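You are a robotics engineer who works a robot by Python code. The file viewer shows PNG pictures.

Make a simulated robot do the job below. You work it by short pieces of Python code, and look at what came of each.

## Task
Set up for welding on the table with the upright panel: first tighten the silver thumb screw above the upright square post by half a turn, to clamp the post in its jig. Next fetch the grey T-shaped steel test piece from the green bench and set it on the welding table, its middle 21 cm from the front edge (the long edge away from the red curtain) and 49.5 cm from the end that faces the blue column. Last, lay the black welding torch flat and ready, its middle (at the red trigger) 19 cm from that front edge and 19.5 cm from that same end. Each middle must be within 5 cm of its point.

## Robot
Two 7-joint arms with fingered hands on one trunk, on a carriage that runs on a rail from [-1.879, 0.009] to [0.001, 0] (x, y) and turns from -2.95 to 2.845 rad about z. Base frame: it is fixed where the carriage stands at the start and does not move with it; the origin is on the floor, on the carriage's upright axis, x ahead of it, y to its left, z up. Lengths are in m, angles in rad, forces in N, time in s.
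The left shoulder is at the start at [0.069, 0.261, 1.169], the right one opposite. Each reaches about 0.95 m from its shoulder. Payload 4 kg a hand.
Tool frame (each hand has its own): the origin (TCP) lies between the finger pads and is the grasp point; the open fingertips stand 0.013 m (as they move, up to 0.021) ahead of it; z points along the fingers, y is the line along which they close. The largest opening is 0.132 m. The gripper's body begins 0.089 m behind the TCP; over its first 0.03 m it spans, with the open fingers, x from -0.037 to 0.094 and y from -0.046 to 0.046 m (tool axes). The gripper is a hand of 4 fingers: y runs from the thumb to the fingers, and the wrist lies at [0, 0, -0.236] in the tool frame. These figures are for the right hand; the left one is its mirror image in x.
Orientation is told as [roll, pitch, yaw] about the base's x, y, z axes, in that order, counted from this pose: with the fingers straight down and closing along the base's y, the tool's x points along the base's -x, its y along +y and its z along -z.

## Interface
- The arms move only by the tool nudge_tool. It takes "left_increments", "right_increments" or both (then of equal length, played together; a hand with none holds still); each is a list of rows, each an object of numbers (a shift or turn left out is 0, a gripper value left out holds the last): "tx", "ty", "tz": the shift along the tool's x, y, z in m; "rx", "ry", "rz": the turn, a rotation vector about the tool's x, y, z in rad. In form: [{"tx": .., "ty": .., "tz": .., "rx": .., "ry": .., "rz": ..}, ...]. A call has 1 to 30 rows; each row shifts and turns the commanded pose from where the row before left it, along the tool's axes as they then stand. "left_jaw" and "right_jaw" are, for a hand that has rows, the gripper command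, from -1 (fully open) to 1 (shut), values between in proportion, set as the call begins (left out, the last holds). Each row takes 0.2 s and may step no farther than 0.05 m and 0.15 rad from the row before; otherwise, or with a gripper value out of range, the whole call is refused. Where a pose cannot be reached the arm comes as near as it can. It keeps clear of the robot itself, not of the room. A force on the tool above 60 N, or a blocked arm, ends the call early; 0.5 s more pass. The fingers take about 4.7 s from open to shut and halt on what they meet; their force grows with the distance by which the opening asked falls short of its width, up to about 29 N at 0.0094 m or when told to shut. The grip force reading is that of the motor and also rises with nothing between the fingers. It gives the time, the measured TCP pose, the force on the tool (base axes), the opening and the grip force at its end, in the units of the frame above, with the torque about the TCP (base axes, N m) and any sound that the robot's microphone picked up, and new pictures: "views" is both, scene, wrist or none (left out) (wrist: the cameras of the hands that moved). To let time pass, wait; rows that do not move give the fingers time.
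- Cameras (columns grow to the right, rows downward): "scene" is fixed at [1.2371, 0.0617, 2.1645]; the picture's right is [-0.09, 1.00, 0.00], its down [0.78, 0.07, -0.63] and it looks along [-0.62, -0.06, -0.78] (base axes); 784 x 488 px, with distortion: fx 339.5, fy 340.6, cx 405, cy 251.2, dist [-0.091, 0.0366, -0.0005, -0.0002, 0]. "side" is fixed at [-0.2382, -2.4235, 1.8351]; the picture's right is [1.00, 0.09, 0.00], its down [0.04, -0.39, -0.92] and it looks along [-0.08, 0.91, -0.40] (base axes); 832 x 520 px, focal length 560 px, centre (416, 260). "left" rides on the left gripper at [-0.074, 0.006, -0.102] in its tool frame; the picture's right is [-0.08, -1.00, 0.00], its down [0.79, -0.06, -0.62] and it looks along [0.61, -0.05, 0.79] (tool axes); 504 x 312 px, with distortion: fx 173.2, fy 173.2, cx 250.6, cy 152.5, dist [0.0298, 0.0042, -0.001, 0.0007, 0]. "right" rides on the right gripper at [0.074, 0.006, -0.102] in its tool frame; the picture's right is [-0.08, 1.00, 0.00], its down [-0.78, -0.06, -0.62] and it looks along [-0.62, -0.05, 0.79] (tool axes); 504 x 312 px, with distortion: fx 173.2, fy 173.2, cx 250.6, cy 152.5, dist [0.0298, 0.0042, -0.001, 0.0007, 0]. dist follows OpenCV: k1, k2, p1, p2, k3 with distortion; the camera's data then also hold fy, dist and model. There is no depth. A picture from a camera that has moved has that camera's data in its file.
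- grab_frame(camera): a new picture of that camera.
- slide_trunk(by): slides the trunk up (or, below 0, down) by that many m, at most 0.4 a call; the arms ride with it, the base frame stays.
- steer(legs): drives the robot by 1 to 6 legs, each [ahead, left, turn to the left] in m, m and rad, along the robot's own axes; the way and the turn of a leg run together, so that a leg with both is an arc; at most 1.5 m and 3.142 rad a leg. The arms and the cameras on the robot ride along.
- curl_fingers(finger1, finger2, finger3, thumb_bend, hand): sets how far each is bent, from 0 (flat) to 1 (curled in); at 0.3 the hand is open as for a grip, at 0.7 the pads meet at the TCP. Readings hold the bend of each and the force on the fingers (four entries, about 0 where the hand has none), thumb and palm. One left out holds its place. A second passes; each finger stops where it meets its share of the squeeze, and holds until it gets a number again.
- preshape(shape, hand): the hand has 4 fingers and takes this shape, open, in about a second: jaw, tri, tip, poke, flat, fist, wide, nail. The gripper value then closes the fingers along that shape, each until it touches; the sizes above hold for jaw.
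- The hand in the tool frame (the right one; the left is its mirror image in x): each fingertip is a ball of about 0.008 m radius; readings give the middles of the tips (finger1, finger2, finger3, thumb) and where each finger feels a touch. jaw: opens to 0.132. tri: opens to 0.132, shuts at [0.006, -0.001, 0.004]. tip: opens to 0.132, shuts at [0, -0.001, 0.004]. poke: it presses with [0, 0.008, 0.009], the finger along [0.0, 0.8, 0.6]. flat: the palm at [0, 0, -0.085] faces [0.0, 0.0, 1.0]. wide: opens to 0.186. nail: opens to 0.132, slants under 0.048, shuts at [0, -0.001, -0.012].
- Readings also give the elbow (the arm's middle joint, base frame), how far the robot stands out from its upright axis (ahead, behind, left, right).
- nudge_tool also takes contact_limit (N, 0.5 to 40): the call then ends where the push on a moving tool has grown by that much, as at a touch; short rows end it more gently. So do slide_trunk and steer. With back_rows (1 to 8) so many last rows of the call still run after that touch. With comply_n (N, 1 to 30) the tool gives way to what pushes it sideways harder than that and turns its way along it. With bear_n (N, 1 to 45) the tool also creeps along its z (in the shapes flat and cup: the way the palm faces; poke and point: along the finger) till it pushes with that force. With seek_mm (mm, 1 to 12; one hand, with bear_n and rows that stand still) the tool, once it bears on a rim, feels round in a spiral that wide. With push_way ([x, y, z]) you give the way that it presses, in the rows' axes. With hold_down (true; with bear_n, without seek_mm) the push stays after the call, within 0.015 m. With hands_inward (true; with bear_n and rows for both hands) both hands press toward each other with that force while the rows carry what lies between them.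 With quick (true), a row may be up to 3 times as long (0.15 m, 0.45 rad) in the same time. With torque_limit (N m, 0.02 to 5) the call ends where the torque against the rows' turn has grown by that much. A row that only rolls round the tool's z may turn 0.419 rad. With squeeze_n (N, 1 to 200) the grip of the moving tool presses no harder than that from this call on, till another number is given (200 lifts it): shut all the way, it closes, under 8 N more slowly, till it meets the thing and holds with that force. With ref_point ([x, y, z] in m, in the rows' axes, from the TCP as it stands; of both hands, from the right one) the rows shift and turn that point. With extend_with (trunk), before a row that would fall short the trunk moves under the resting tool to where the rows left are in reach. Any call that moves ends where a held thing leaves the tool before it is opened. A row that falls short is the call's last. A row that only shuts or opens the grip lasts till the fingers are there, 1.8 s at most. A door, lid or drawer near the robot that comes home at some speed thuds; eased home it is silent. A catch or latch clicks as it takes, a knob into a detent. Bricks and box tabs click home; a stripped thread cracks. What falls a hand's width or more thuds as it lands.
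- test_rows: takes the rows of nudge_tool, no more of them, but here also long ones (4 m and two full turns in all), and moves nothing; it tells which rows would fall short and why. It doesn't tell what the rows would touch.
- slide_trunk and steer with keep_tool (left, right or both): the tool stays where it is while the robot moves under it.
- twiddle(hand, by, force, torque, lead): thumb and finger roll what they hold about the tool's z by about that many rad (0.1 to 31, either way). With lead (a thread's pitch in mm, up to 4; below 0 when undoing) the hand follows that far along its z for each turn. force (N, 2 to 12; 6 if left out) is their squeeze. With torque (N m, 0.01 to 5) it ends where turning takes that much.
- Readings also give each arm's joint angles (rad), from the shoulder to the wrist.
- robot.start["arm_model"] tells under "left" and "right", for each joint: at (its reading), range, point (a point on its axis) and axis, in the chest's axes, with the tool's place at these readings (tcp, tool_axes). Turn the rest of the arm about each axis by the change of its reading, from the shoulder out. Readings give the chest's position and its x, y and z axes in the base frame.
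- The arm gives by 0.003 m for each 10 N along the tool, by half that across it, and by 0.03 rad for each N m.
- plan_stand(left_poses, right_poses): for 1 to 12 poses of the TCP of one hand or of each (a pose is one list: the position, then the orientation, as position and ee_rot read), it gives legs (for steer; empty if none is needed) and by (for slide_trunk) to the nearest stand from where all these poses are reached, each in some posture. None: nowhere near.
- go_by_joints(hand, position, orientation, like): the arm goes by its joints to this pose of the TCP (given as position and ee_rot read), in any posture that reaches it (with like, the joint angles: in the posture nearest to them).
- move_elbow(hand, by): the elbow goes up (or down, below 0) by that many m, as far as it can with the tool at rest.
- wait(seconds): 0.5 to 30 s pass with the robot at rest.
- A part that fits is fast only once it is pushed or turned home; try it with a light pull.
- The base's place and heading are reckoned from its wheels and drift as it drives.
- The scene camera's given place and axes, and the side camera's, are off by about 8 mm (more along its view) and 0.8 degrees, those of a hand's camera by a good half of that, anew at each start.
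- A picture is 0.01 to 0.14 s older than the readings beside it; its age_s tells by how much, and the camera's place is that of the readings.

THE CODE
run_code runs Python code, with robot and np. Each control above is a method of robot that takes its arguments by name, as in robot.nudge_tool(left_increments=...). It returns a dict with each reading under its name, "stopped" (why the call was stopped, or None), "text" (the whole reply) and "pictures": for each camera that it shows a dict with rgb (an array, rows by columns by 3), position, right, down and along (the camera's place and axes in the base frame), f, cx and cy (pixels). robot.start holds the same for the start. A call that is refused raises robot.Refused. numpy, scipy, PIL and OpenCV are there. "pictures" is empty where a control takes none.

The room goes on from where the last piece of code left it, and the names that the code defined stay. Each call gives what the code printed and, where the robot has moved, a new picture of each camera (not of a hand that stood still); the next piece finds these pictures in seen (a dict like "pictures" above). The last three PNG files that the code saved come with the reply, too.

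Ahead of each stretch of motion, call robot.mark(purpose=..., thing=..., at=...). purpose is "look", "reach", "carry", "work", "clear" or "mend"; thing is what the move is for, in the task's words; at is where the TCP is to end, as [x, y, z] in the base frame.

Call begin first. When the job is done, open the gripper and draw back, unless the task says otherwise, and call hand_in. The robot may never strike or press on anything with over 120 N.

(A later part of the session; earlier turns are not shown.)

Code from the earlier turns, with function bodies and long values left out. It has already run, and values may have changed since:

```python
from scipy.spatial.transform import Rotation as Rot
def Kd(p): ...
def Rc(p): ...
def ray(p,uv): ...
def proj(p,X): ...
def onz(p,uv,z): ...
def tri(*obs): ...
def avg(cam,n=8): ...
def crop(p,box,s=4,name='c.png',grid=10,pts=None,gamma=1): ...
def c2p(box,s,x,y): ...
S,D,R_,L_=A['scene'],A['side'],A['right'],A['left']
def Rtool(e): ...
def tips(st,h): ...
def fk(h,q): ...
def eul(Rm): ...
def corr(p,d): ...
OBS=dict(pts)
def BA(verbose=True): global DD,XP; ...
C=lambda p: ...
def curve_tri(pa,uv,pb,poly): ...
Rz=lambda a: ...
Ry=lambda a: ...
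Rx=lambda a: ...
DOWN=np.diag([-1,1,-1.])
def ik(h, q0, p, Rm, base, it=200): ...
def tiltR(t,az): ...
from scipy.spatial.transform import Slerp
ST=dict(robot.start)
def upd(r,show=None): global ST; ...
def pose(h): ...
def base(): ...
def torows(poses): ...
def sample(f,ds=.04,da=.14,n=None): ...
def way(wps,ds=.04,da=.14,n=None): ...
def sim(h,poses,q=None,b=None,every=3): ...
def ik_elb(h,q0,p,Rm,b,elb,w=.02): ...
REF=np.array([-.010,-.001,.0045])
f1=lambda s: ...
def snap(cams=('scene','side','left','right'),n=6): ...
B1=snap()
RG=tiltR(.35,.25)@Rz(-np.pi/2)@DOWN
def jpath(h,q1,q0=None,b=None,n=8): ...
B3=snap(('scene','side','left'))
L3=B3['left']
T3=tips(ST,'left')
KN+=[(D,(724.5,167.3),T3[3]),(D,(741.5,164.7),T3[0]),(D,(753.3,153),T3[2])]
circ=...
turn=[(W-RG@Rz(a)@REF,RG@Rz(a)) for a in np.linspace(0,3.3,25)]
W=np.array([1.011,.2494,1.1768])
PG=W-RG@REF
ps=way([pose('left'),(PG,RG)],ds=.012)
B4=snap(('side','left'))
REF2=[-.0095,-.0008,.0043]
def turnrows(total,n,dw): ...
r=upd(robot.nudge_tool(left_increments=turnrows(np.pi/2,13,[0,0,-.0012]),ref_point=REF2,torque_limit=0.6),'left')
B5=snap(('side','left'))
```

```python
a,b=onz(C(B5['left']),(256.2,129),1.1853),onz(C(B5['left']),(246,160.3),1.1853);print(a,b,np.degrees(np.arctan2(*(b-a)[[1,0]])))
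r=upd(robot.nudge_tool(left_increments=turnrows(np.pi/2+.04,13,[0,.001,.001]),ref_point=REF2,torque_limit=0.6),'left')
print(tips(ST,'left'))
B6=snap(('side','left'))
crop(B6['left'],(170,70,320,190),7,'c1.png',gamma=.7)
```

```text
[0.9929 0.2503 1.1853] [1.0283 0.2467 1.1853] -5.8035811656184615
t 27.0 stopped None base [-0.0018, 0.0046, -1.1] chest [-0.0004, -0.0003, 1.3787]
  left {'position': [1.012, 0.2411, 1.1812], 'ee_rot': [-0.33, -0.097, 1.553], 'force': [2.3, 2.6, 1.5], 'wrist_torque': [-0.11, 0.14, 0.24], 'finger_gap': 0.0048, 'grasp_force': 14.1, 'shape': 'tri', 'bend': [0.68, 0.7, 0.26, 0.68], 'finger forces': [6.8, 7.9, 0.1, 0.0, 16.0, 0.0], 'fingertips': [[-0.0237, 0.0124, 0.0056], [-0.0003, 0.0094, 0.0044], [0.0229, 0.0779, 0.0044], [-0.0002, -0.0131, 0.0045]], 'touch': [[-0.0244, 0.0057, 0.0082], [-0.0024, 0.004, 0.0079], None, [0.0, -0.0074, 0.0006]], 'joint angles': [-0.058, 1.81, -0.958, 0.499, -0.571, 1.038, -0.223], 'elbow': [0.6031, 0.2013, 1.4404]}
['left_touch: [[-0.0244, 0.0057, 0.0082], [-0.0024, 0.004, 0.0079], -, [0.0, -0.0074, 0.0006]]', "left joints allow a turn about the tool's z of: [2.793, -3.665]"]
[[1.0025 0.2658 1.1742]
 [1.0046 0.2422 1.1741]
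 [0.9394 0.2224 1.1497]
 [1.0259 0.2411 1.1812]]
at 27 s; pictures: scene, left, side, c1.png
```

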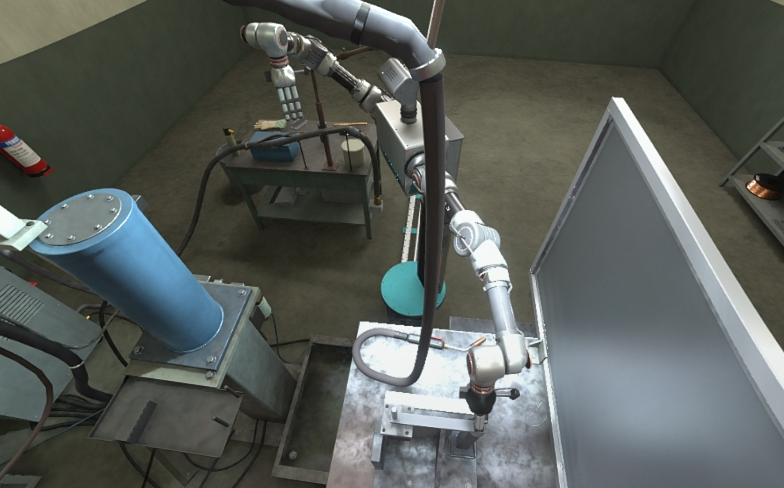

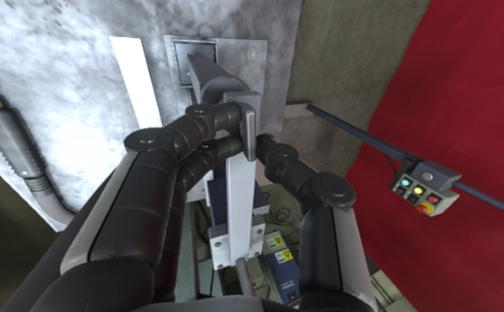

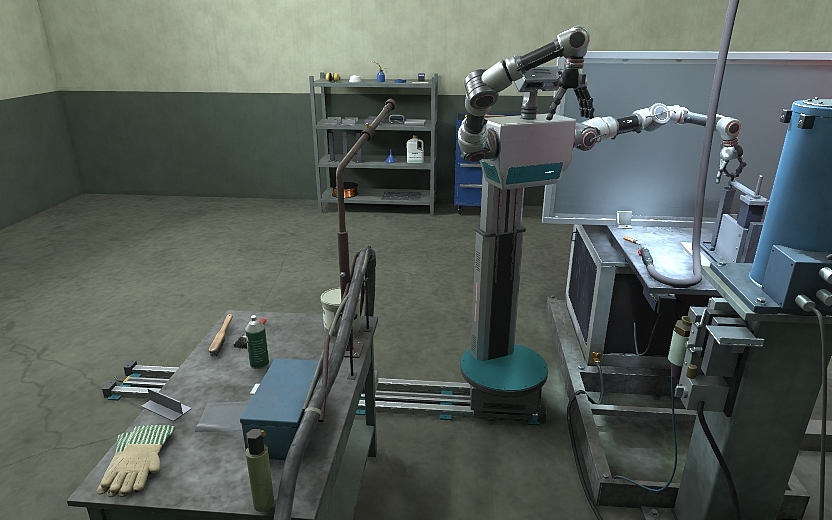

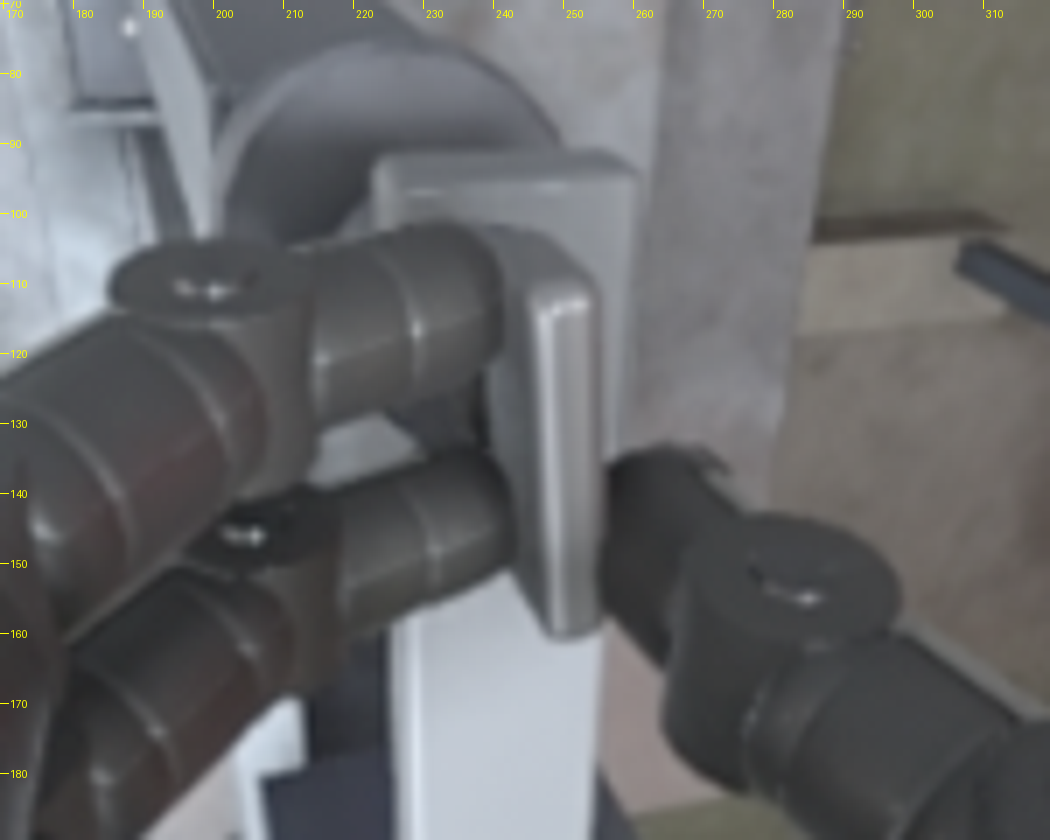

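```python
Lc=C(B6['left'])
def ang(p,u1,u2,z):
    a,b=onz(p,u1,z),onz(p,u2,z);return a,b,np.degrees(np.arctan2(*(b-a)[[1,0]]))
print('wing',ang(Lc,(251.3,160),(250,111.5),1.185))
print('arm',ang(Lc,(253.8,188),(260.5,96),1.143))
print('start wing',ang(C(B4['left']),(248.5,118.5),(242.5,160.5),1.1857))
```

```text
wing (array([1.014 , 0.2327, 1.185 ]), array([1.0118, 0.2689, 1.185 ]), np.float64(93.52655768895283))
arm (array([1.0347, 0.159 , 1.143 ]), array([1.0356, 0.2652, 1.143 ]), np.float64(89.49781480588824))
start wing (array([1.0098, 0.2298, 1.1857]), array([1.012 , 0.2651, 1.1857]), np.float64(86.40079124730094))
at 27 s; pictures: none, as the robot has not moved
```

```python
r=upd(robot.nudge_tool(left_increments=turnrows(.10,3,[.001,.0005,0]),ref_point=REF2,torque_limit=0.3,squeeze_n=19),'left')
B7=snap(('left',))
crop(B7['left'],(170,70,320,190),7,'c1.png',gamma=.7)
```

```text
t 27.8 stopped None base [-0.0019, 0.0045, -1.1] chest [-0.0008, -0.0001, 1.3787]
  left {'position': [1.0096, 0.2426, 1.1806], 'ee_rot': [-0.322, -0.124, 1.464], 'force': [0.3, 1.4, 1.4], 'wrist_torque': [-0.17, 0.14, 0.36], 'finger_gap': 0.0044, 'grasp_force': 19.0, 'shape': 'tri', 'bend': [0.68, 0.7, 0.26, 0.68], 'finger forces': [9.8, 12.9, 0.1, 0.0, 21.1, 0.1], 'fingertips': [[-0.0224, 0.0111, 0.0067], [-0.0003, 0.0094, 0.0044], [0.0229, 0.0779, 0.0044], [-0.0002, -0.0131, 0.0045]], 'touch': [[-0.0245, 0.0062, 0.0082], [-0.0019, 0.0053, 0.0098], None, [0.0012, -0.0073, 0.0023]], 'joint angles': [-0.038, 1.81, -0.963, 0.503, -0.581, 1.038, -0.316], 'elbow': [0.6019, 0.204, 1.4418]}
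['left_touch: [[-0.0245, 0.0062, 0.0082], [-0.0019, 0.0053, 0.0098], -, [0.0012, -0.0073, 0.0023]]', "left joints allow a turn about the tool's z of: [2.618, -3.491]"]
at 28 s; pictures: scene, left, side, c1.png
```

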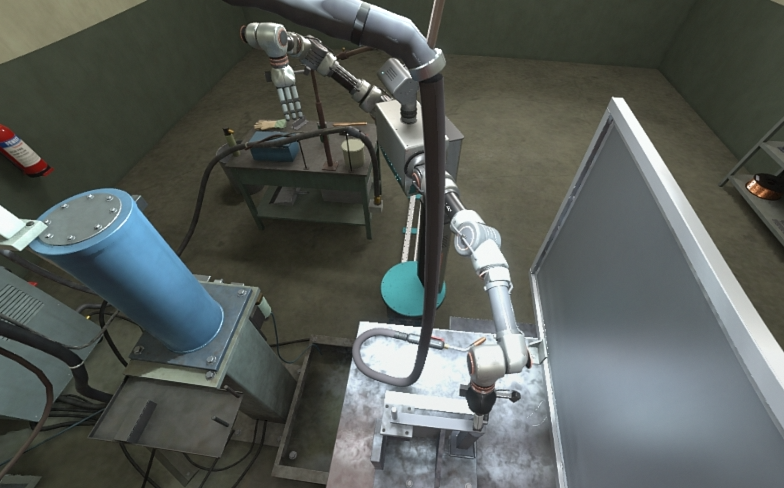

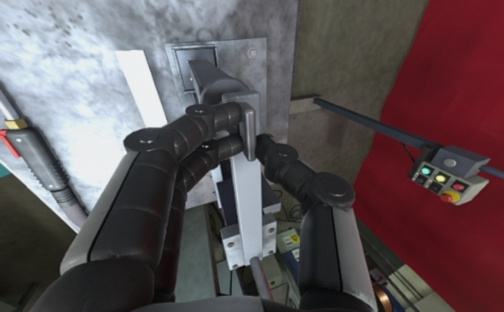

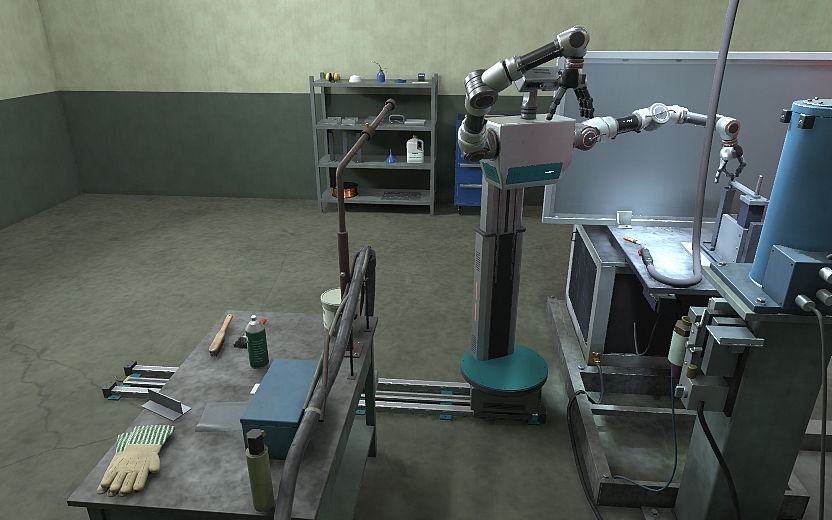

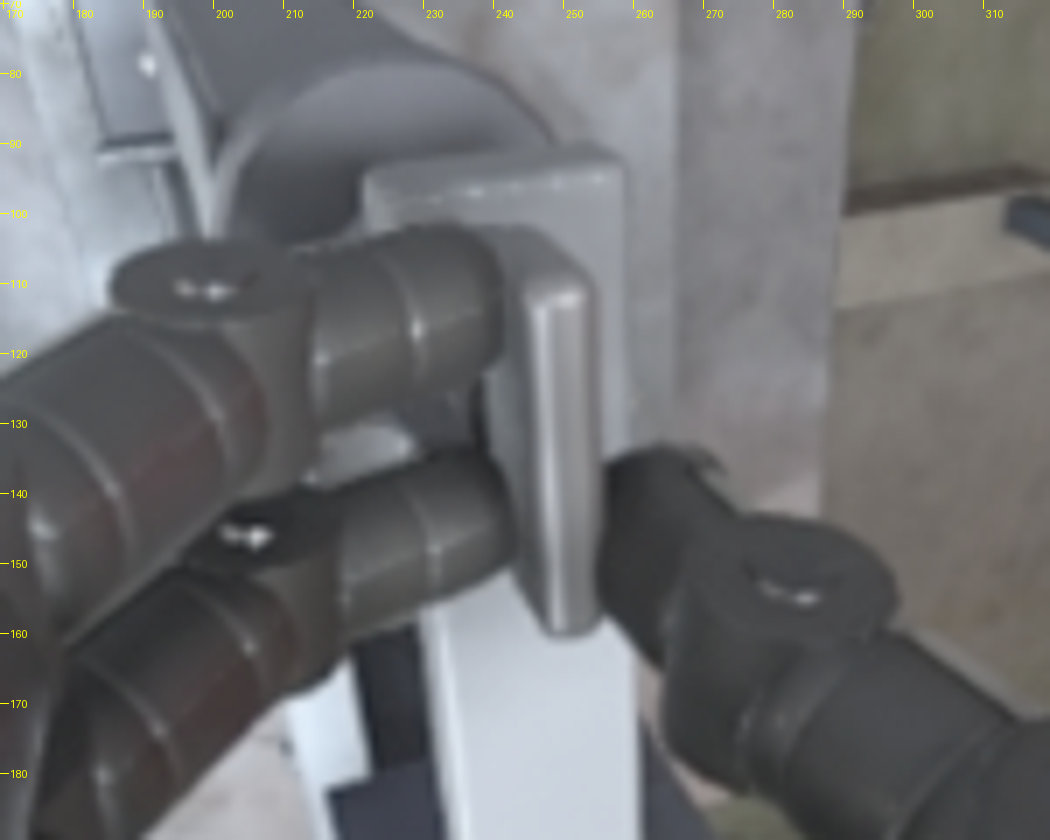

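```python
print('wing',ang(C(B7['left']),(251.1,159.8),(249.6,111),1.185))
S2=snap(('scene','side'),10)
crop(S2['scene'],(220,100,400,220),7,'c1.png',gamma=.6)
crop(S2['side'],(130,375,210,435),14,'c2.png')
crop(B1['left'],(350,40,504,200),7,'c3.png',gamma=.6,pts=proj(C(B1['left']),[XP['pipe sleeve'],XP['bench c1'],XP['brush end']]))
k,nip=XP['pipe knee'],XP['pipe nip']
# boom lies in the upright plane through knee and nipple
n=np.cross(nip-k,[0,0,1]);n/=np.linalg.norm(n)
for uv in [(352,152),(368,133),(380,116),(390.5,103)]:
    o,d=ray(C(D),uv);print('boom',o+d*((k-o)@n)/(d@n))
for nm,uv in [('c near +y',(377,317)),('c far +y',(226,310)),('c far -y',(67,500)),('edge',(315,519))]: print(nm,onz(C(D),uv,.69))
```

```text
wing (array([1.0125, 0.2337, 1.185 ]), array([1.0136, 0.269 , 1.185 ]), np.float64(88.08317884468421))
boom [-0.6184 -0.5464  1.4206]
boom [-0.5829 -0.4205  1.4624]
boom [-0.5537 -0.3169  1.5066]
boom [-0.5263 -0.22    1.5412]
c near +y [-0.5763 -0.3784  0.69  ]
c far +y [-1.2301 -0.3758  0.69  ]
c far -y [-1.2299 -1.4139  0.69  ]
edge [-0.5754 -1.4163  0.69  ]
at 28 s; pictures: c1.png, c2.png, c3.png
```

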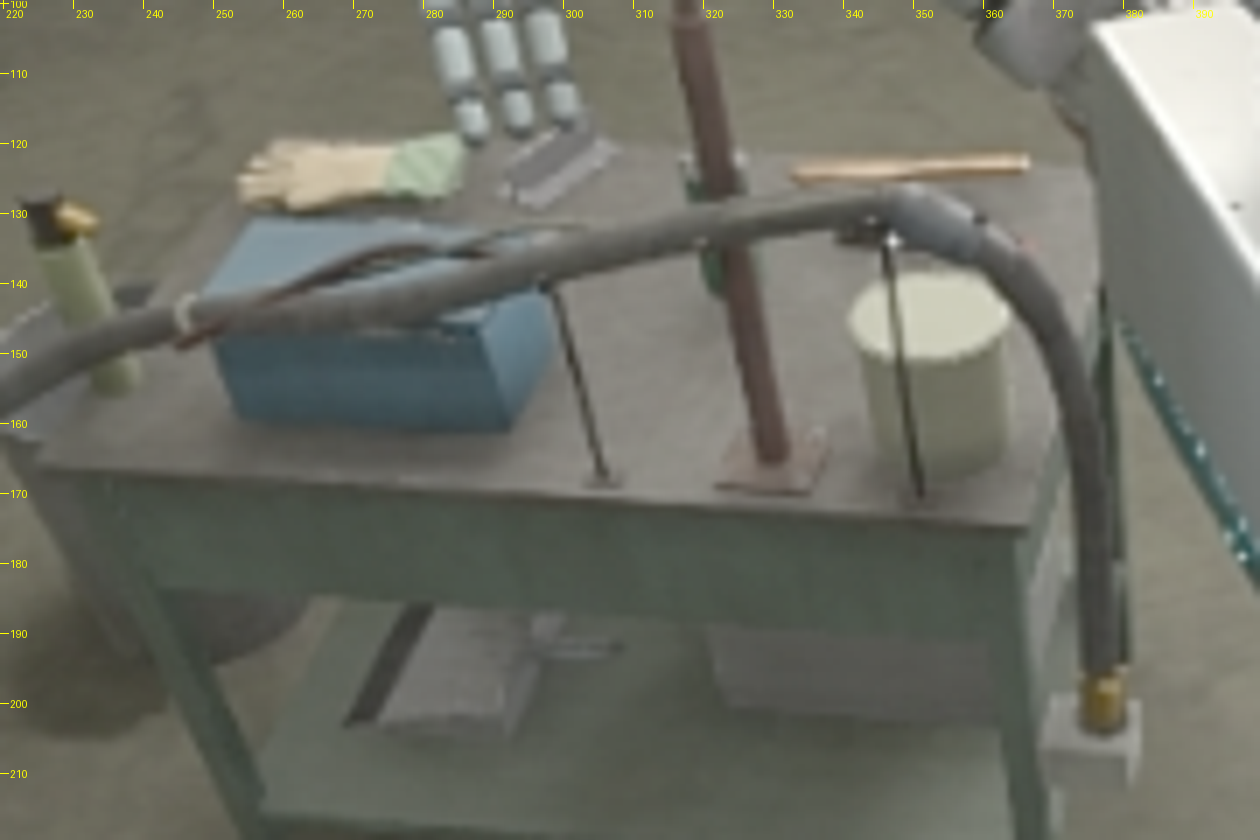

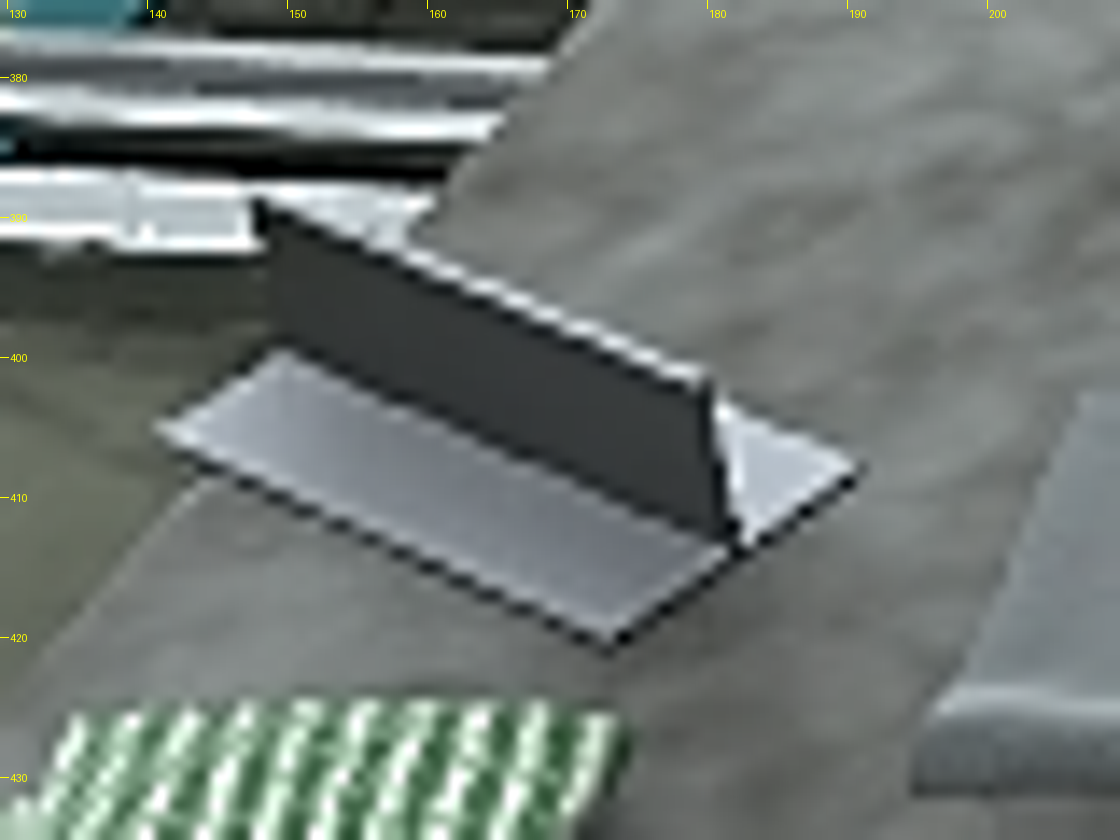

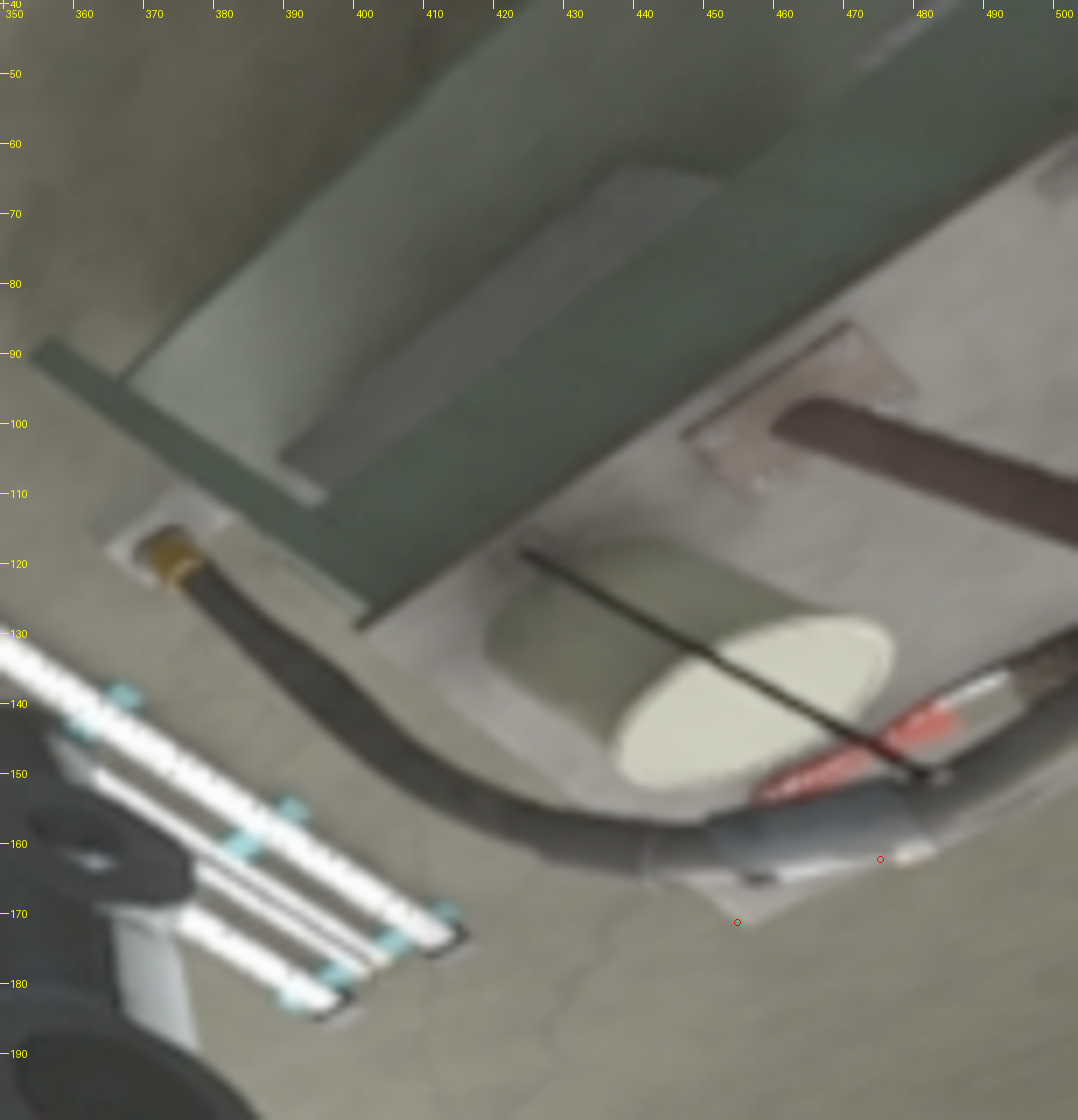

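```python
L1=B1['left']
OBS['bench c2']=[(S,(366.3,173.5)),(D,(377,317)),(L1,(400.5,129.8))]
OBS['bench c1'].append((L1,(456.5,171.3)))
OBS['bench c3']=[(S,(224.5,165.5)),(B1['right'],(100,143))]
del OBS['bench c3']
OBS['T c1']=[(S,(296,129.3)),(D,(190.8,407.7))]
OBS['T c2']=[(S,(307.3,120.7)),(D,(158,395.5))]
del OBS['T c2']
BA(False)
for k_ in ['bench c1','bench c2','T c1','T top far','T top near','corner']: print(k_,XP[k_],[np.round(proj(C(p),XP[k_])-uv,1) for p,uv in OBS[k_]])
poly=[(374,119),(385,130),(397,141),(410,151),(425,158),(442,161),(460,160),(480,155),(503,136)]
for uv in [(377,199),(377,180),(374,160),(369,143),(362,135),(353,130),(340,130)]: print(uv,curve_tri(C(S),uv,C(L1),poly))
for nm,uv in [('c1',(190.8,407.7)),('c2',(172.7,420.3)),('c3',(140.5,405)),('webfoot far',(149.2,399.5)),('webfoot near',(181,413.5))]: print(nm,onz(C(D),uv,.692))
a=onz(C(D),(181,413.5),.692);o,d=ray(C(D),(179.7,401.8));print(o+d*(a[1]-o[1])/d[1])
cb=onz(C(D),(259,362),.69);o,d=ray(C(D),(253,315));print('can',cb,o+d*(cb[1]-o[1])/d[1])
print('box',tri((C(S),(255,131)),(C(D),(239.5,418))),onz(C(D),(273,358),.85))
print('glove',onz(C(D),(173,425),.71),onz(C(D),(134,425),.71))
```

```text
bench c1 [-1.2326 -0.371   0.6894] [array([-0.2, -0.3]), array([-0., -0.]), array([-0.2, -0.1])]
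bench c2 [-0.5776 -0.3749  0.69  ] [array([-0. ,  1.3]), array([-0.1, -0.2]), array([0.2, 0.2])]
T c1 [-1.0775 -1.0304  0.6977] [array([-0.1,  0.3]), array([-0.1, -0.1])]
T top far [-1.2268 -1.0043  0.7424] [array([ 0. , -0.1]), array([0., 0.])]
T top near [-1.0912 -1.0589  0.7414] [array([ 0.2, -0.9]), array([0.1, 0.2])]
corner [ 0.558  -0.2048  0.7969] [array([-0.5,  0.1]), array([-0.6, -0.4]), array([-0.1, -0.3]), array([-0.1, -0.6])]
(377, 199) (np.float64(0.0), array([-0.6422, -0.3279,  0.4136]))
(377, 180) (np.float64(0.0), array([-0.6491, -0.3181,  0.5909]))
(374, 160) (np.float64(0.14142135623730953), array([-0.608 , -0.3195,  0.7933]))
(369, 143) (np.float64(0.0), array([-0.6379, -0.3496,  0.9029]))
(362, 135) (np.float64(0.0), array([-0.6507, -0.3934,  0.9508]))
(353, 130) (np.float64(0.0), array([-0.6683, -0.4531,  0.9727]))
(340, 130) (np.float64(1.161895003862225), array([-0.8234, -0.5878,  0.8673]))
c1 [-1.0813 -1.0239  0.692 ]
c2 [-1.1092 -1.0881  0.692 ]
c3 [-1.2489 -1.0249  0.692 ]
webfoot far [-1.2359 -0.9952  0.692 ]
webfoot near [-1.099  -1.0544  0.692 ]
[-1.0955 -1.0544  0.7373]
can [-0.9544 -0.7475  0.69  ] [-0.9543 -0.7475  0.8842]
box (array([-0.8253, -1.2266,  0.8332]), [array([-0. ,  0.1]), array([-0.2, -0.3])]) [-0.8179 -0.9556  0.85  ]
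glove [-1.0842 -1.1298  0.71  ] [-1.2013 -1.1401  0.71  ]
at 28 s; pictures: none, as the robot has not moved
```

```python
def seg(a,b,r,n=None):
    a,b=np.array(a,float),np.array(b,float);n=n or max(2,int(np.linalg.norm(b-a)/.025)+1)
    return [np.r_[a+(b-a)*s,r] for s in np.linspace(0,1,n)]
def pl(ps,r): return np.array(sum([seg(a,b,r) for a,b in zip(ps[:-1],ps[1:])],[]))
OB={'hose':pl([(.773,.056,1.95),(.789,.079,1.62),(.805,.085,1.28),(.819,.076,1.04),(.82,.03,.85)],.018),
 'boom':pl([(-.645,-.637,.69),(-.644,-.634,1.38),(-.526,-.22,1.541)],.025),
 'bhose':pl([(-.62,-.325,.41),(-.61,-.32,.8),(-.61,-.345,.915),(-.61,-.39,.97),(-.61,-.45,1.0),(-.61,-.8,1.0),(-.61,-1.4,.9)],.026),
 'can':pl([(-.954,-.7475,.7),(-.954,-.7475,.86)],.035),'bucket':pl([(-.73,-.47,.72),(-.73,-.47,.79)],.1)}
BX={'panel':([.195,.585,.77],[1.6,.64,1.7]),'table':([.557,-.205,0],[1.26,.6,.797]),'cab':([.45,.2,0],[.6,.9,.74]),'bench':([-1.233,-1.415,0],[-.577,-.372,.69]),
    'jig':([.96,-.03,.8],[1.15,.28,1.145]),'box':([-.83,-1.23,.69],[-.65,-.93,.85])}
def body(h,q,b):
    c=np.array([b[0],b[1],b[3]]);B=Rz(b[2]);x,Rr,P,AX=fk(h,q);sg=1 if h=='left' else -1
    off=P[5]+sg*AX[5]*.065
    parts={'upper':seg(P[1],P[3],.065),'elbow':[np.r_[P[3],.082]],'fore':seg(P[3],P[4],.06)+seg(P[4],off,.042)+[np.r_[off,.06]],
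      'wrist':seg(P[5],x-.11*Rr[:,2],.055),'cam':[np.r_[x+Rr@[-sg*.078,.006,-.105],.02]],
      'fing':sum([seg(x+Rr@[a,s*.04,-.08],x+Rr@[a,s*.05,-.02],.014) for a in(-.023,.023) for s in(1,-1)],[])}
    return {k:np.c_[np.array(v)[:,:3]@B.T+c,np.array(v)[:,3]] for k,v in parts.items()}
def clear(h,q,b,acc=None):
    acc={} if acc is None else acc
    for k,v in body(h,q,b).items():
        for n,o in OB.items():
            d=(np.linalg.norm(v[:,None,:3]-o[None,:,:3],axis=2)-v[:,None,3]-o[None,:,3]).min()
            if d<acc.get(n,(9,))[0]: acc[n]=(round(float(d),3),h+' '+k)
        for n,(lo,hi) in BX.items():
            d=(np.linalg.norm(v[:,:3]-np.clip(v[:,:3],lo,hi),axis=1)-v[:,3]).min()
            if d<acc.get(n,(9,))[0]: acc[n]=(round(float(d),3),h+' '+k)
    return acc
def near(acc,l=.16): return {k:v for k,v in acc.items() if v[0]<l}
p0,R0=pose('left')
ps=way([(p0,R0),(p0+[-.01,0,.05],R0),(np.array([.80,.29,1.36]),R0)],ds=.035)
q1=sim('left',ps)
qpark,e,P=ik_elb('left',[-.1,2.5,.5,1.7,-.7,1.6,-.3],np.array([.37,.25,.10]),Rz(.9)@DOWN,(0,0,0,0),(.08,.44,.33));print(qpark,e,P[3])
jpath('left',qpark,q1)
acc={}
for s in np.linspace(0,1,21): clear('left',q1+(qpark-q1)*s,base(),acc)
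print(near(acc))
qr=np.array(ST['right_joint angles'])
acc={}
for hd in np.linspace(-1.1,.55,30):
    clear('left',qpark,(0,0,hd,1.05),acc);clear('right',qr,(0,0,min(hd,.15),1.05),acc)
print('turn',near(acc));acc={}
for x in np.linspace(0,-1.27,60):
    clear('left',qpark,(x,0,.15,1.05),acc);clear('right',qr,(x,0,.15,1.05),acc)
print('drive',near(acc))
```

```text
0 [1.01  0.243 1.181] [-0.02  1.81 -0.99  0.51 -0.58  1.03 -0.32] 0.0 elb [0.6  0.21 1.44] wr [0.93 0.22 1.4 ]
3 [0.974 0.246 1.274] [ 0.19  2.05 -1.15  0.75 -0.61  1.07 -0.26] 0.0 elb [0.56 0.23 1.52] wr [0.9  0.23 1.5 ]
6 [0.895 0.265 1.334] [ 0.39  2.33 -1.28  1.11 -0.67  1.04 -0.2 ] 0.0 elb [0.49 0.26 1.6 ] wr [0.82 0.25 1.56]
9 [0.8  0.29 1.36] [ 0.61  2.56 -1.32  1.41 -0.83  1.05 -0.12] 0.0 elb [0.39 0.3  1.63] wr [0.72 0.27 1.58]
[-0.017   2.5656  0.4264  1.85   -0.5272  1.5413 -0.166 ] 1.449731943164227e-05 [0.1039 0.4531 0.319 ]
0.0 [0.8  0.29 1.36] z [ 0.33  0.08 -0.94] elb [0.39 0.3  1.63] wr [0.72 0.27 1.58]
0.12 [0.802 0.185 1.4  ] z [ 0.34 -0.   -0.94] elb [0.4  0.28 1.64] wr [0.72 0.19 1.62]
0.25 [0.781 0.083 1.432] z [ 0.32 -0.08 -0.95] elb [0.41 0.26 1.66] wr [0.71 0.1  1.66]
0.38 [ 0.741 -0.01   1.455] z [ 0.27 -0.13 -0.95] elb [0.42 0.23 1.67] wr [0.68 0.02 1.68]
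0.5 [ 0.684 -0.09   1.469] z [ 0.21 -0.15 -0.97] elb [0.43 0.21 1.68] wr [ 0.63 -0.05  1.7 ]
0.62 [ 0.615 -0.152  1.477] z [ 0.15 -0.15 -0.98] elb [0.43 0.18 1.69] wr [ 0.58 -0.12  1.71]
0.75 [ 0.539 -0.194  1.48 ] z [ 0.08 -0.12 -0.99] elb [0.44 0.16 1.69] wr [ 0.52 -0.17  1.71]
0.88 [ 0.462 -0.215  1.48 ] z [ 0.03 -0.07 -1.  ] elb [0.44 0.14 1.7 ] wr [ 0.46 -0.2   1.72]
1.0 [ 0.39  -0.217  1.479] z [-0. -0. -1.] elb [0.45 0.11 1.7 ] wr [ 0.39 -0.22  1.72]
{'hose': (-0.025, 'left wrist')}
turn {'panel': (0.054, 'left fore')}
drive {'boom': (0.074, 'right fore'), 'bhose': (0.07, 'right upper'), 'panel': (0.094, 'left fore')}
at 28 s; pictures: none, as the robot has not moved
```

```python
p0,R0=pose('left');Rp=Rz(0.2)@DOWN
def mix(Ra,Rb,s): return Slerp([0,1],Rot.from_matrix([Ra,Rb]))(s).as_matrix()
ps=way([(p0,R0),(p0+[-.008,0,.045],R0),(np.array([.80,.275,1.33]),mix(R0,Rp,.25)),(np.array([.64,.19,1.40]),mix(R0,Rp,.5)),(np.array([.55,0.,1.46]),mix(R0,Rp,.75)),(np.array([.38,-.26,1.50]),Rp)],ds=.044)
def simc(h,ps,q=None,b=None,every=3):
    q=np.array(ST[h+'_joint angles'] if q is None else q);b=b or base();acc={}
    for i,(p,Rm) in enumerate(ps):
        q,e,P=ik(h,q,p,Rm,b);clear(h,q,b,acc)
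        if every and (i%every==0 or i==len(ps)-1 or e>.002): print(i,np.round(p,3),np.round(q,2),round(e,4),'elb',np.round(P[3],2))
    print(near(acc));return q
q=simc('left',ps)
rows=[{},{}]+torows(ps);print(len(rows))
print(robot.test_rows(left_increments=rows)['text'])
```

```text
0 [1.01  0.243 1.181] [-0.02  1.81 -0.99  0.51 -0.58  1.03 -0.32] 0.0 elb [0.6  0.21 1.44]
3 [0.937 0.255 1.278] [ 0.35  2.14 -1.25  0.92 -0.65  1.05 -0.37] 0.0 elb [0.53 0.25 1.55]
6 [0.815 0.275 1.324] [ 0.58  2.48 -1.36  1.36 -0.75  1.05 -0.45] 0.0 elb [0.42 0.3  1.61]
9 [0.7   0.239 1.372] [ 1.04  2.56 -1.05  1.64 -1.18  1.52 -0.29] 0.0 elb [0.35 0.38 1.54]
12 [0.614 0.151 1.417] [ 1.1   2.5  -0.76  1.85 -1.13  1.79 -0.15] 0.0 elb [0.37 0.38 1.53]
15 [0.566 0.034 1.452] [ 0.83  2.37 -0.41  1.91 -0.95  1.81  0.03] 0.0 elb [0.43 0.33 1.57]
18 [ 0.504 -0.08   1.476] [ 0.43  2.37  0.    1.91 -0.76  1.72  0.18] 0.0 elb [0.46 0.25 1.63]
21 [ 0.432 -0.189  1.494] [ 0.05  2.48  0.38  1.81 -0.61  1.63  0.26] 0.0 elb [0.47 0.14 1.68]
23 [ 0.38 -0.26  1.5 ] [-0.21  2.56  0.66  1.68 -0.59  1.64  0.34] 0.0 elb [0.47 0.06 1.69]
{'hose': (0.101, 'left fing'), 'panel': (0.115, 'left elbow'), 'jig': (0.022, 'left fing')}
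25
every row is in reach
left fingertips at the last pose, as now bent (base frame): [[0.392, -0.239, 1.488], [0.37, -0.245, 1.49], [0.335, -0.181, 1.491], [0.374, -0.267, 1.49]]
at 28 s; pictures: scene, side
```

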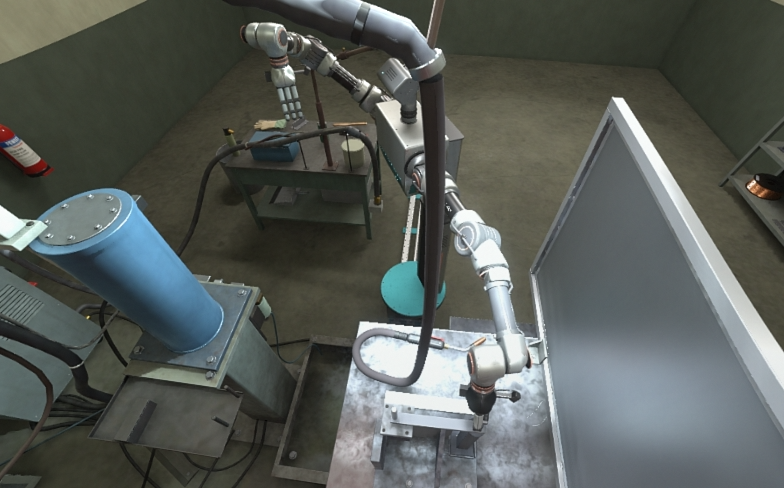

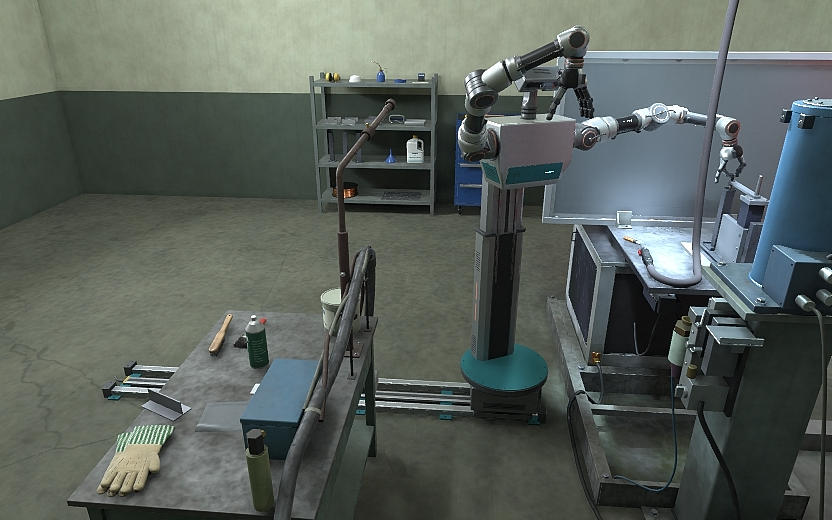

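```python
robot.mark(purpose='clear',thing='silver thumb screw',at=[.38,-.26,1.50])
mid=((ps[0][0]+ps[1][0])/2,ps[0][1])
rows=[{},{},{}]+torows([ps[0],mid]+ps[1:])
r=upd(robot.nudge_tool(left_increments=rows,left_jaw=0.3,squeeze_n=200),'left')
B8=snap(('scene','side'))
crop(B8['scene'],(440,400,510,470),12,'c1.png')
ql=np.array(ST['left_joint angles']);qr=np.array(ST['right_joint angles']);acc={}
for z in np.linspace(1.38,1.05,10): clear('left',ql,(0,0,-1.1,z),acc);clear('right',qr,(0,0,-1.1,z),acc)
print('sink',near(acc));acc={}
for hd in np.linspace(-1.1,.55,30):
    clear('left',ql,(0,0,hd,1.05),acc);clear('right',qr,(0,0,min(hd,.15),1.05),acc)
print('turn',near(acc));acc={}
for x in np.linspace(0,-1.27,60):
    clear('left',ql,(x,0,.15,1.05),acc);clear('right',qr,(x,0,.15,1.05),acc)
print('drive',near(acc))
```

```text
t 35.5 stopped None base [-0.0019, 0.0045, -1.1] chest [-0.0019, -0.0007, 1.3795]
  left {'position': [0.3728, -0.2549, 1.4955], 'ee_rot': [0.002, -0.006, 0.188], 'force': [-0.1, -1.1, 0.0], 'wrist_torque': [0.01, 0.05, 0.0], 'finger_gap': 0.0455, 'grasp_force': 0.0, 'shape': 'tri', 'bend': [0.56, 0.56, 0.01, 0.56], 'finger forces': [0.0, 0.0, 0.1, 0.1, 0.0, 0.0], 'fingertips': [[-0.0231, 0.031, 0.0047], [-0.0005, 0.0308, 0.005], [0.0232, 0.1019, -0.0121], [-0.0001, -0.0326, 0.0039]], 'joint angles': [-0.288, 2.505, 0.801, 1.705, -0.653, 1.684, 0.431], 'elbow': [0.496, 0.0533, 1.675]}
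["left joints allow a turn about the tool's z of: [3.665, -2.618]"]
sink {}
turn {'panel': (0.037, 'left elbow')}
drive {'boom': (0.074, 'right fore'), 'bhose': (0.07, 'right upper'), 'panel': (0.05, 'left elbow')}
at 35 s; pictures: scene, left, side, c1.png
```

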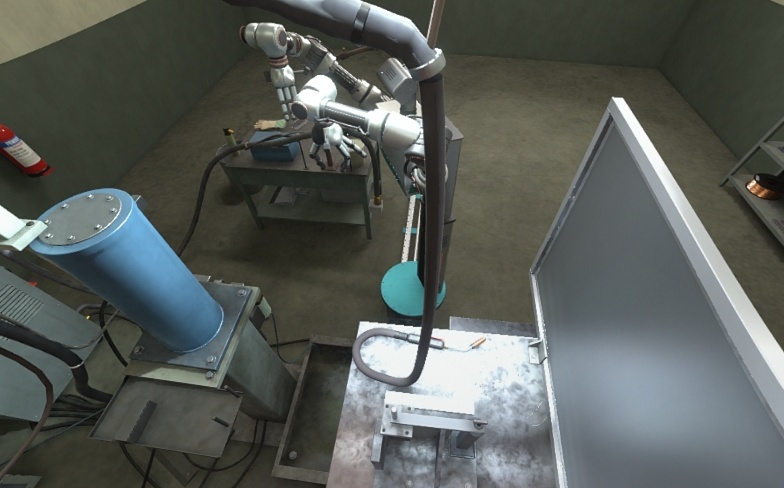

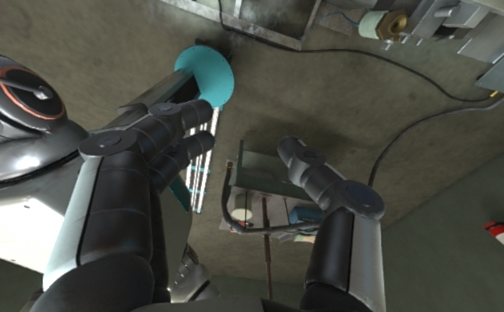

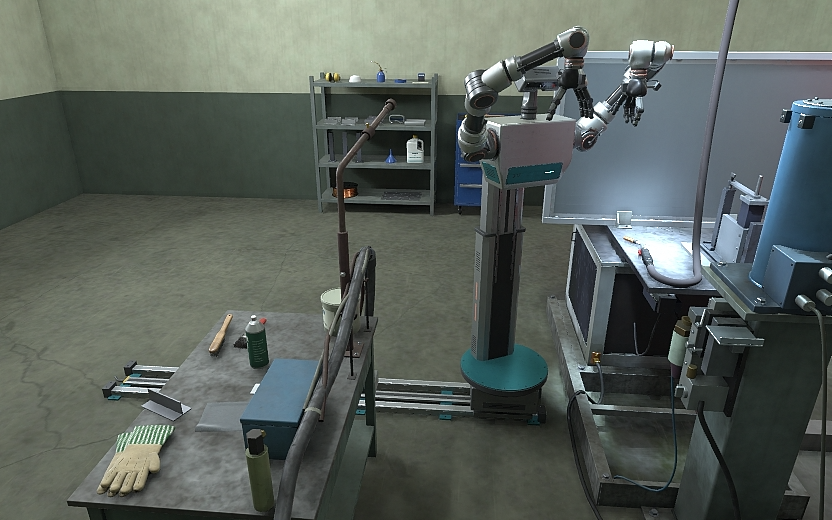

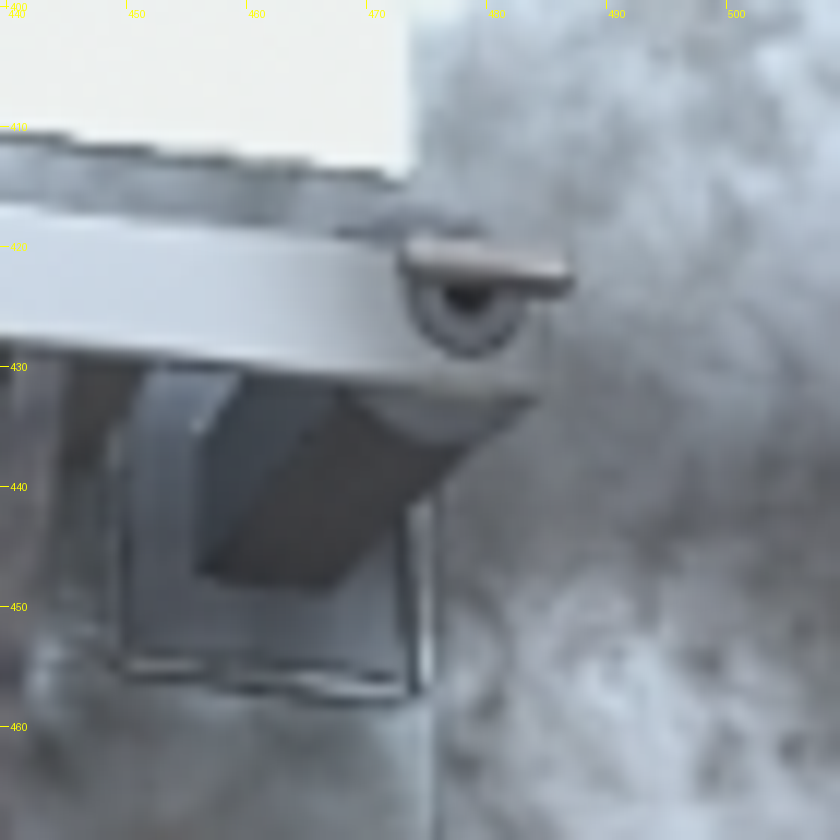

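```python
robot.mark(purpose='reach',thing='grey T-shaped steel test piece',at=[-1.165,-1.025,0.724])
r=upd(robot.slide_trunk(by=-0.33))
def leg(dx,h,turn=0):
    v=Rz(-(h+turn/2))@np.array([dx,-dx*.0048,0]);return [float(v[0]),float(v[1]),float(turn)]
if r['stopped'] is None:
    r=upd(robot.steer(legs=[leg(-.15,-1.1,1.25),leg(-1.0,.15),leg(-.11,.15,-.41)]),'right')
B9=snap(('scene','side','right'))
```

```text
t 40.1 stopped None base [-0.0019, 0.0046, -1.1] chest [-0.002, 0.0006, 1.0484]
t 49.9 stopped None base [-1.2756, 0.0083, -0.242] chest [-1.2748, 0.0074, 1.0488]
  right {'position': [-0.8474, -0.2221, 1.2146], 'ee_rot': [-0.002, 0.0, -0.247], 'force': [0.2, 0.4, 0.6], 'wrist_torque': [0.01, 0.04, 0.01], 'finger_gap': 0.1317, 'grasp_force': 0.1, 'shape': 'jaw', 'bend': [0.3, 0.3, 0.3, 0.3], 'finger forces': [0.0, 0.0, 0.0, 0.1, 0.0, 0.1], 'fingertips': [[0.0225, 0.0747, 0.0052], [-0.0003, 0.0741, 0.0049], [-0.0227, 0.0741, 0.005], [0.0002, -0.0746, 0.0038]], 'joint angles': [2.337, 0.396, -1.644, 1.21, -0.953, 2.011, 2.501], 'elbow': [-1.0474, -0.441, 1.2931]}
at 50 s; pictures: scene, right, left, side
```

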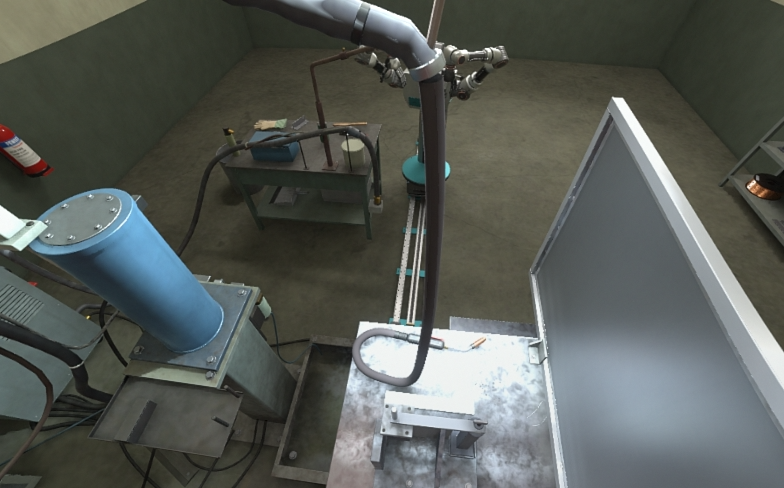

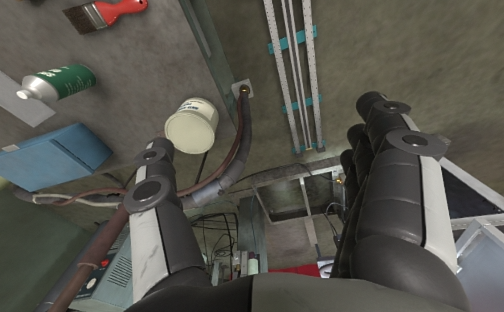

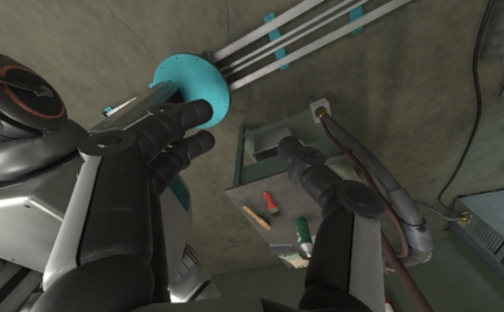

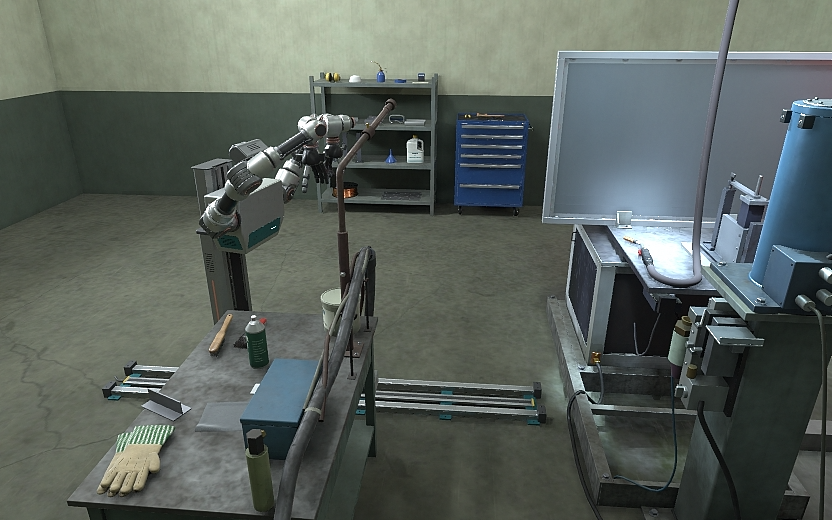

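```python
T9=tips(ST,'right')
crop(B9['side'],(280,105,370,200),10,'c1.png',pts=proj(C(D),np.vstack([T9,tips(ST,'left')])),gamma=.7)
crop(B9['right'],(0,0,330,220),3,'c2.png',pts=proj(C(B9['right']),[XP['bench c2'],[-.954,-.7475,.884],[-.954,-.7475,.69],[-.642,-.328,.41]]),gamma=.7,grid=20)
G=np.array([-1.165,-1.025,.722]);az=np.radians(-24)
def Rgrasp(az,be,al,flip): return Rz(az)@Rx(-al)@Ry(-be)@Rz(np.pi*flip)@DOWN
for zc in (1.049,.96):
 for flip in (0,1):
  for be,al in [(.5,.14),(.55,.12),(.55,.16)]:
    Rg=Rgrasp(az,be,al,flip);b=(*base()[:3],zc)
    q,e,P=ik_elb('right',[2.3,1.2,-1.6,.5,-.9,1.3,0],G-.005*Rg[:,2],Rg,b,(-1.29,-.63,zc+.04),w=.005)
    print(zc,flip,be,al,np.round(Rg[:,2],2),np.round(q,2),round(e,4),np.round(P[3],2),round(np.linalg.norm(P[5]-P[1]),3))
```

```text
1.049 0 0.5 0.14 [ 0.39 -0.31 -0.87] [ 1.51  1.51 -2.57  0.51 -0.06  0.83  0.17] 0.0 [-1.32 -0.63  1.02] 0.698
1.049 0 0.55 0.12 [ 0.44 -0.31 -0.85] [ 1.47  1.52 -2.57  0.53  0.06  0.82  0.1 ] 0.0 [-1.33 -0.63  1.02] 0.699
1.049 0 0.55 0.16 [ 0.42 -0.34 -0.84] [ 1.59  1.56 -2.57  0.59 -0.1   0.75  0.13] 0.0 [-1.34 -0.63  1.02] 0.692
1.049 1 0.5 0.14 [ 0.39 -0.31 -0.87] [ 1.51  1.51 -2.57  0.51 -0.07  0.83 -2.97] 0.0 [-1.32 -0.63  1.02] 0.698
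1.049 1 0.55 0.12 [ 0.44 -0.31 -0.85] [ 0.74  1.52 -1.72  0.49 -0.09  0.85 -3.  ] 0.0 [-1.33 -0.63  1.01] 0.699
1.049 1 0.55 0.16 [ 0.42 -0.34 -0.84] [ 1.1   1.56 -2.05  0.58 -0.12  0.76 -3.  ] 0.0 [-1.34 -0.63  1.02] 0.692
0.96 0 0.5 0.14 [ 0.39 -0.31 -0.87] [-0.42  1.86 -0.97  0.76  0.37  0.83  0.06] 0.0 [-1.31 -0.63  1.03] 0.689
0.96 0 0.55 0.12 [ 0.44 -0.31 -0.85] [-0.46  1.88 -1.01  0.8   0.56  0.83 -0.05] 0.0 [-1.31 -0.63  1.03] 0.689
0.96 0 0.55 0.16 [ 0.42 -0.34 -0.84] [-0.36  1.89 -1.05  0.86  0.51  0.75 -0.06] 0.0 [-1.31 -0.63  1.04] 0.682
0.96 1 0.5 0.14 [ 0.39 -0.31 -0.87] [-0.31  1.82 -0.94  0.71  0.18  0.84 -3.  ] 0.0 [-1.32 -0.63  1.02] 0.689
0.96 1 0.55 0.12 [ 0.44 -0.31 -0.85] [-0.14  1.77 -0.98  0.68  0.1   0.85 -2.99] 0.0 [-1.34 -0.63  1.  ] 0.689
0.96 1 0.55 0.16 [ 0.42 -0.34 -0.84] [-0.04  1.79 -1.06  0.75  0.07  0.78 -3.  ] 0.0 [-1.34 -0.63  1.01] 0.682
at 50 s; pictures: c1.png, c2.png
```

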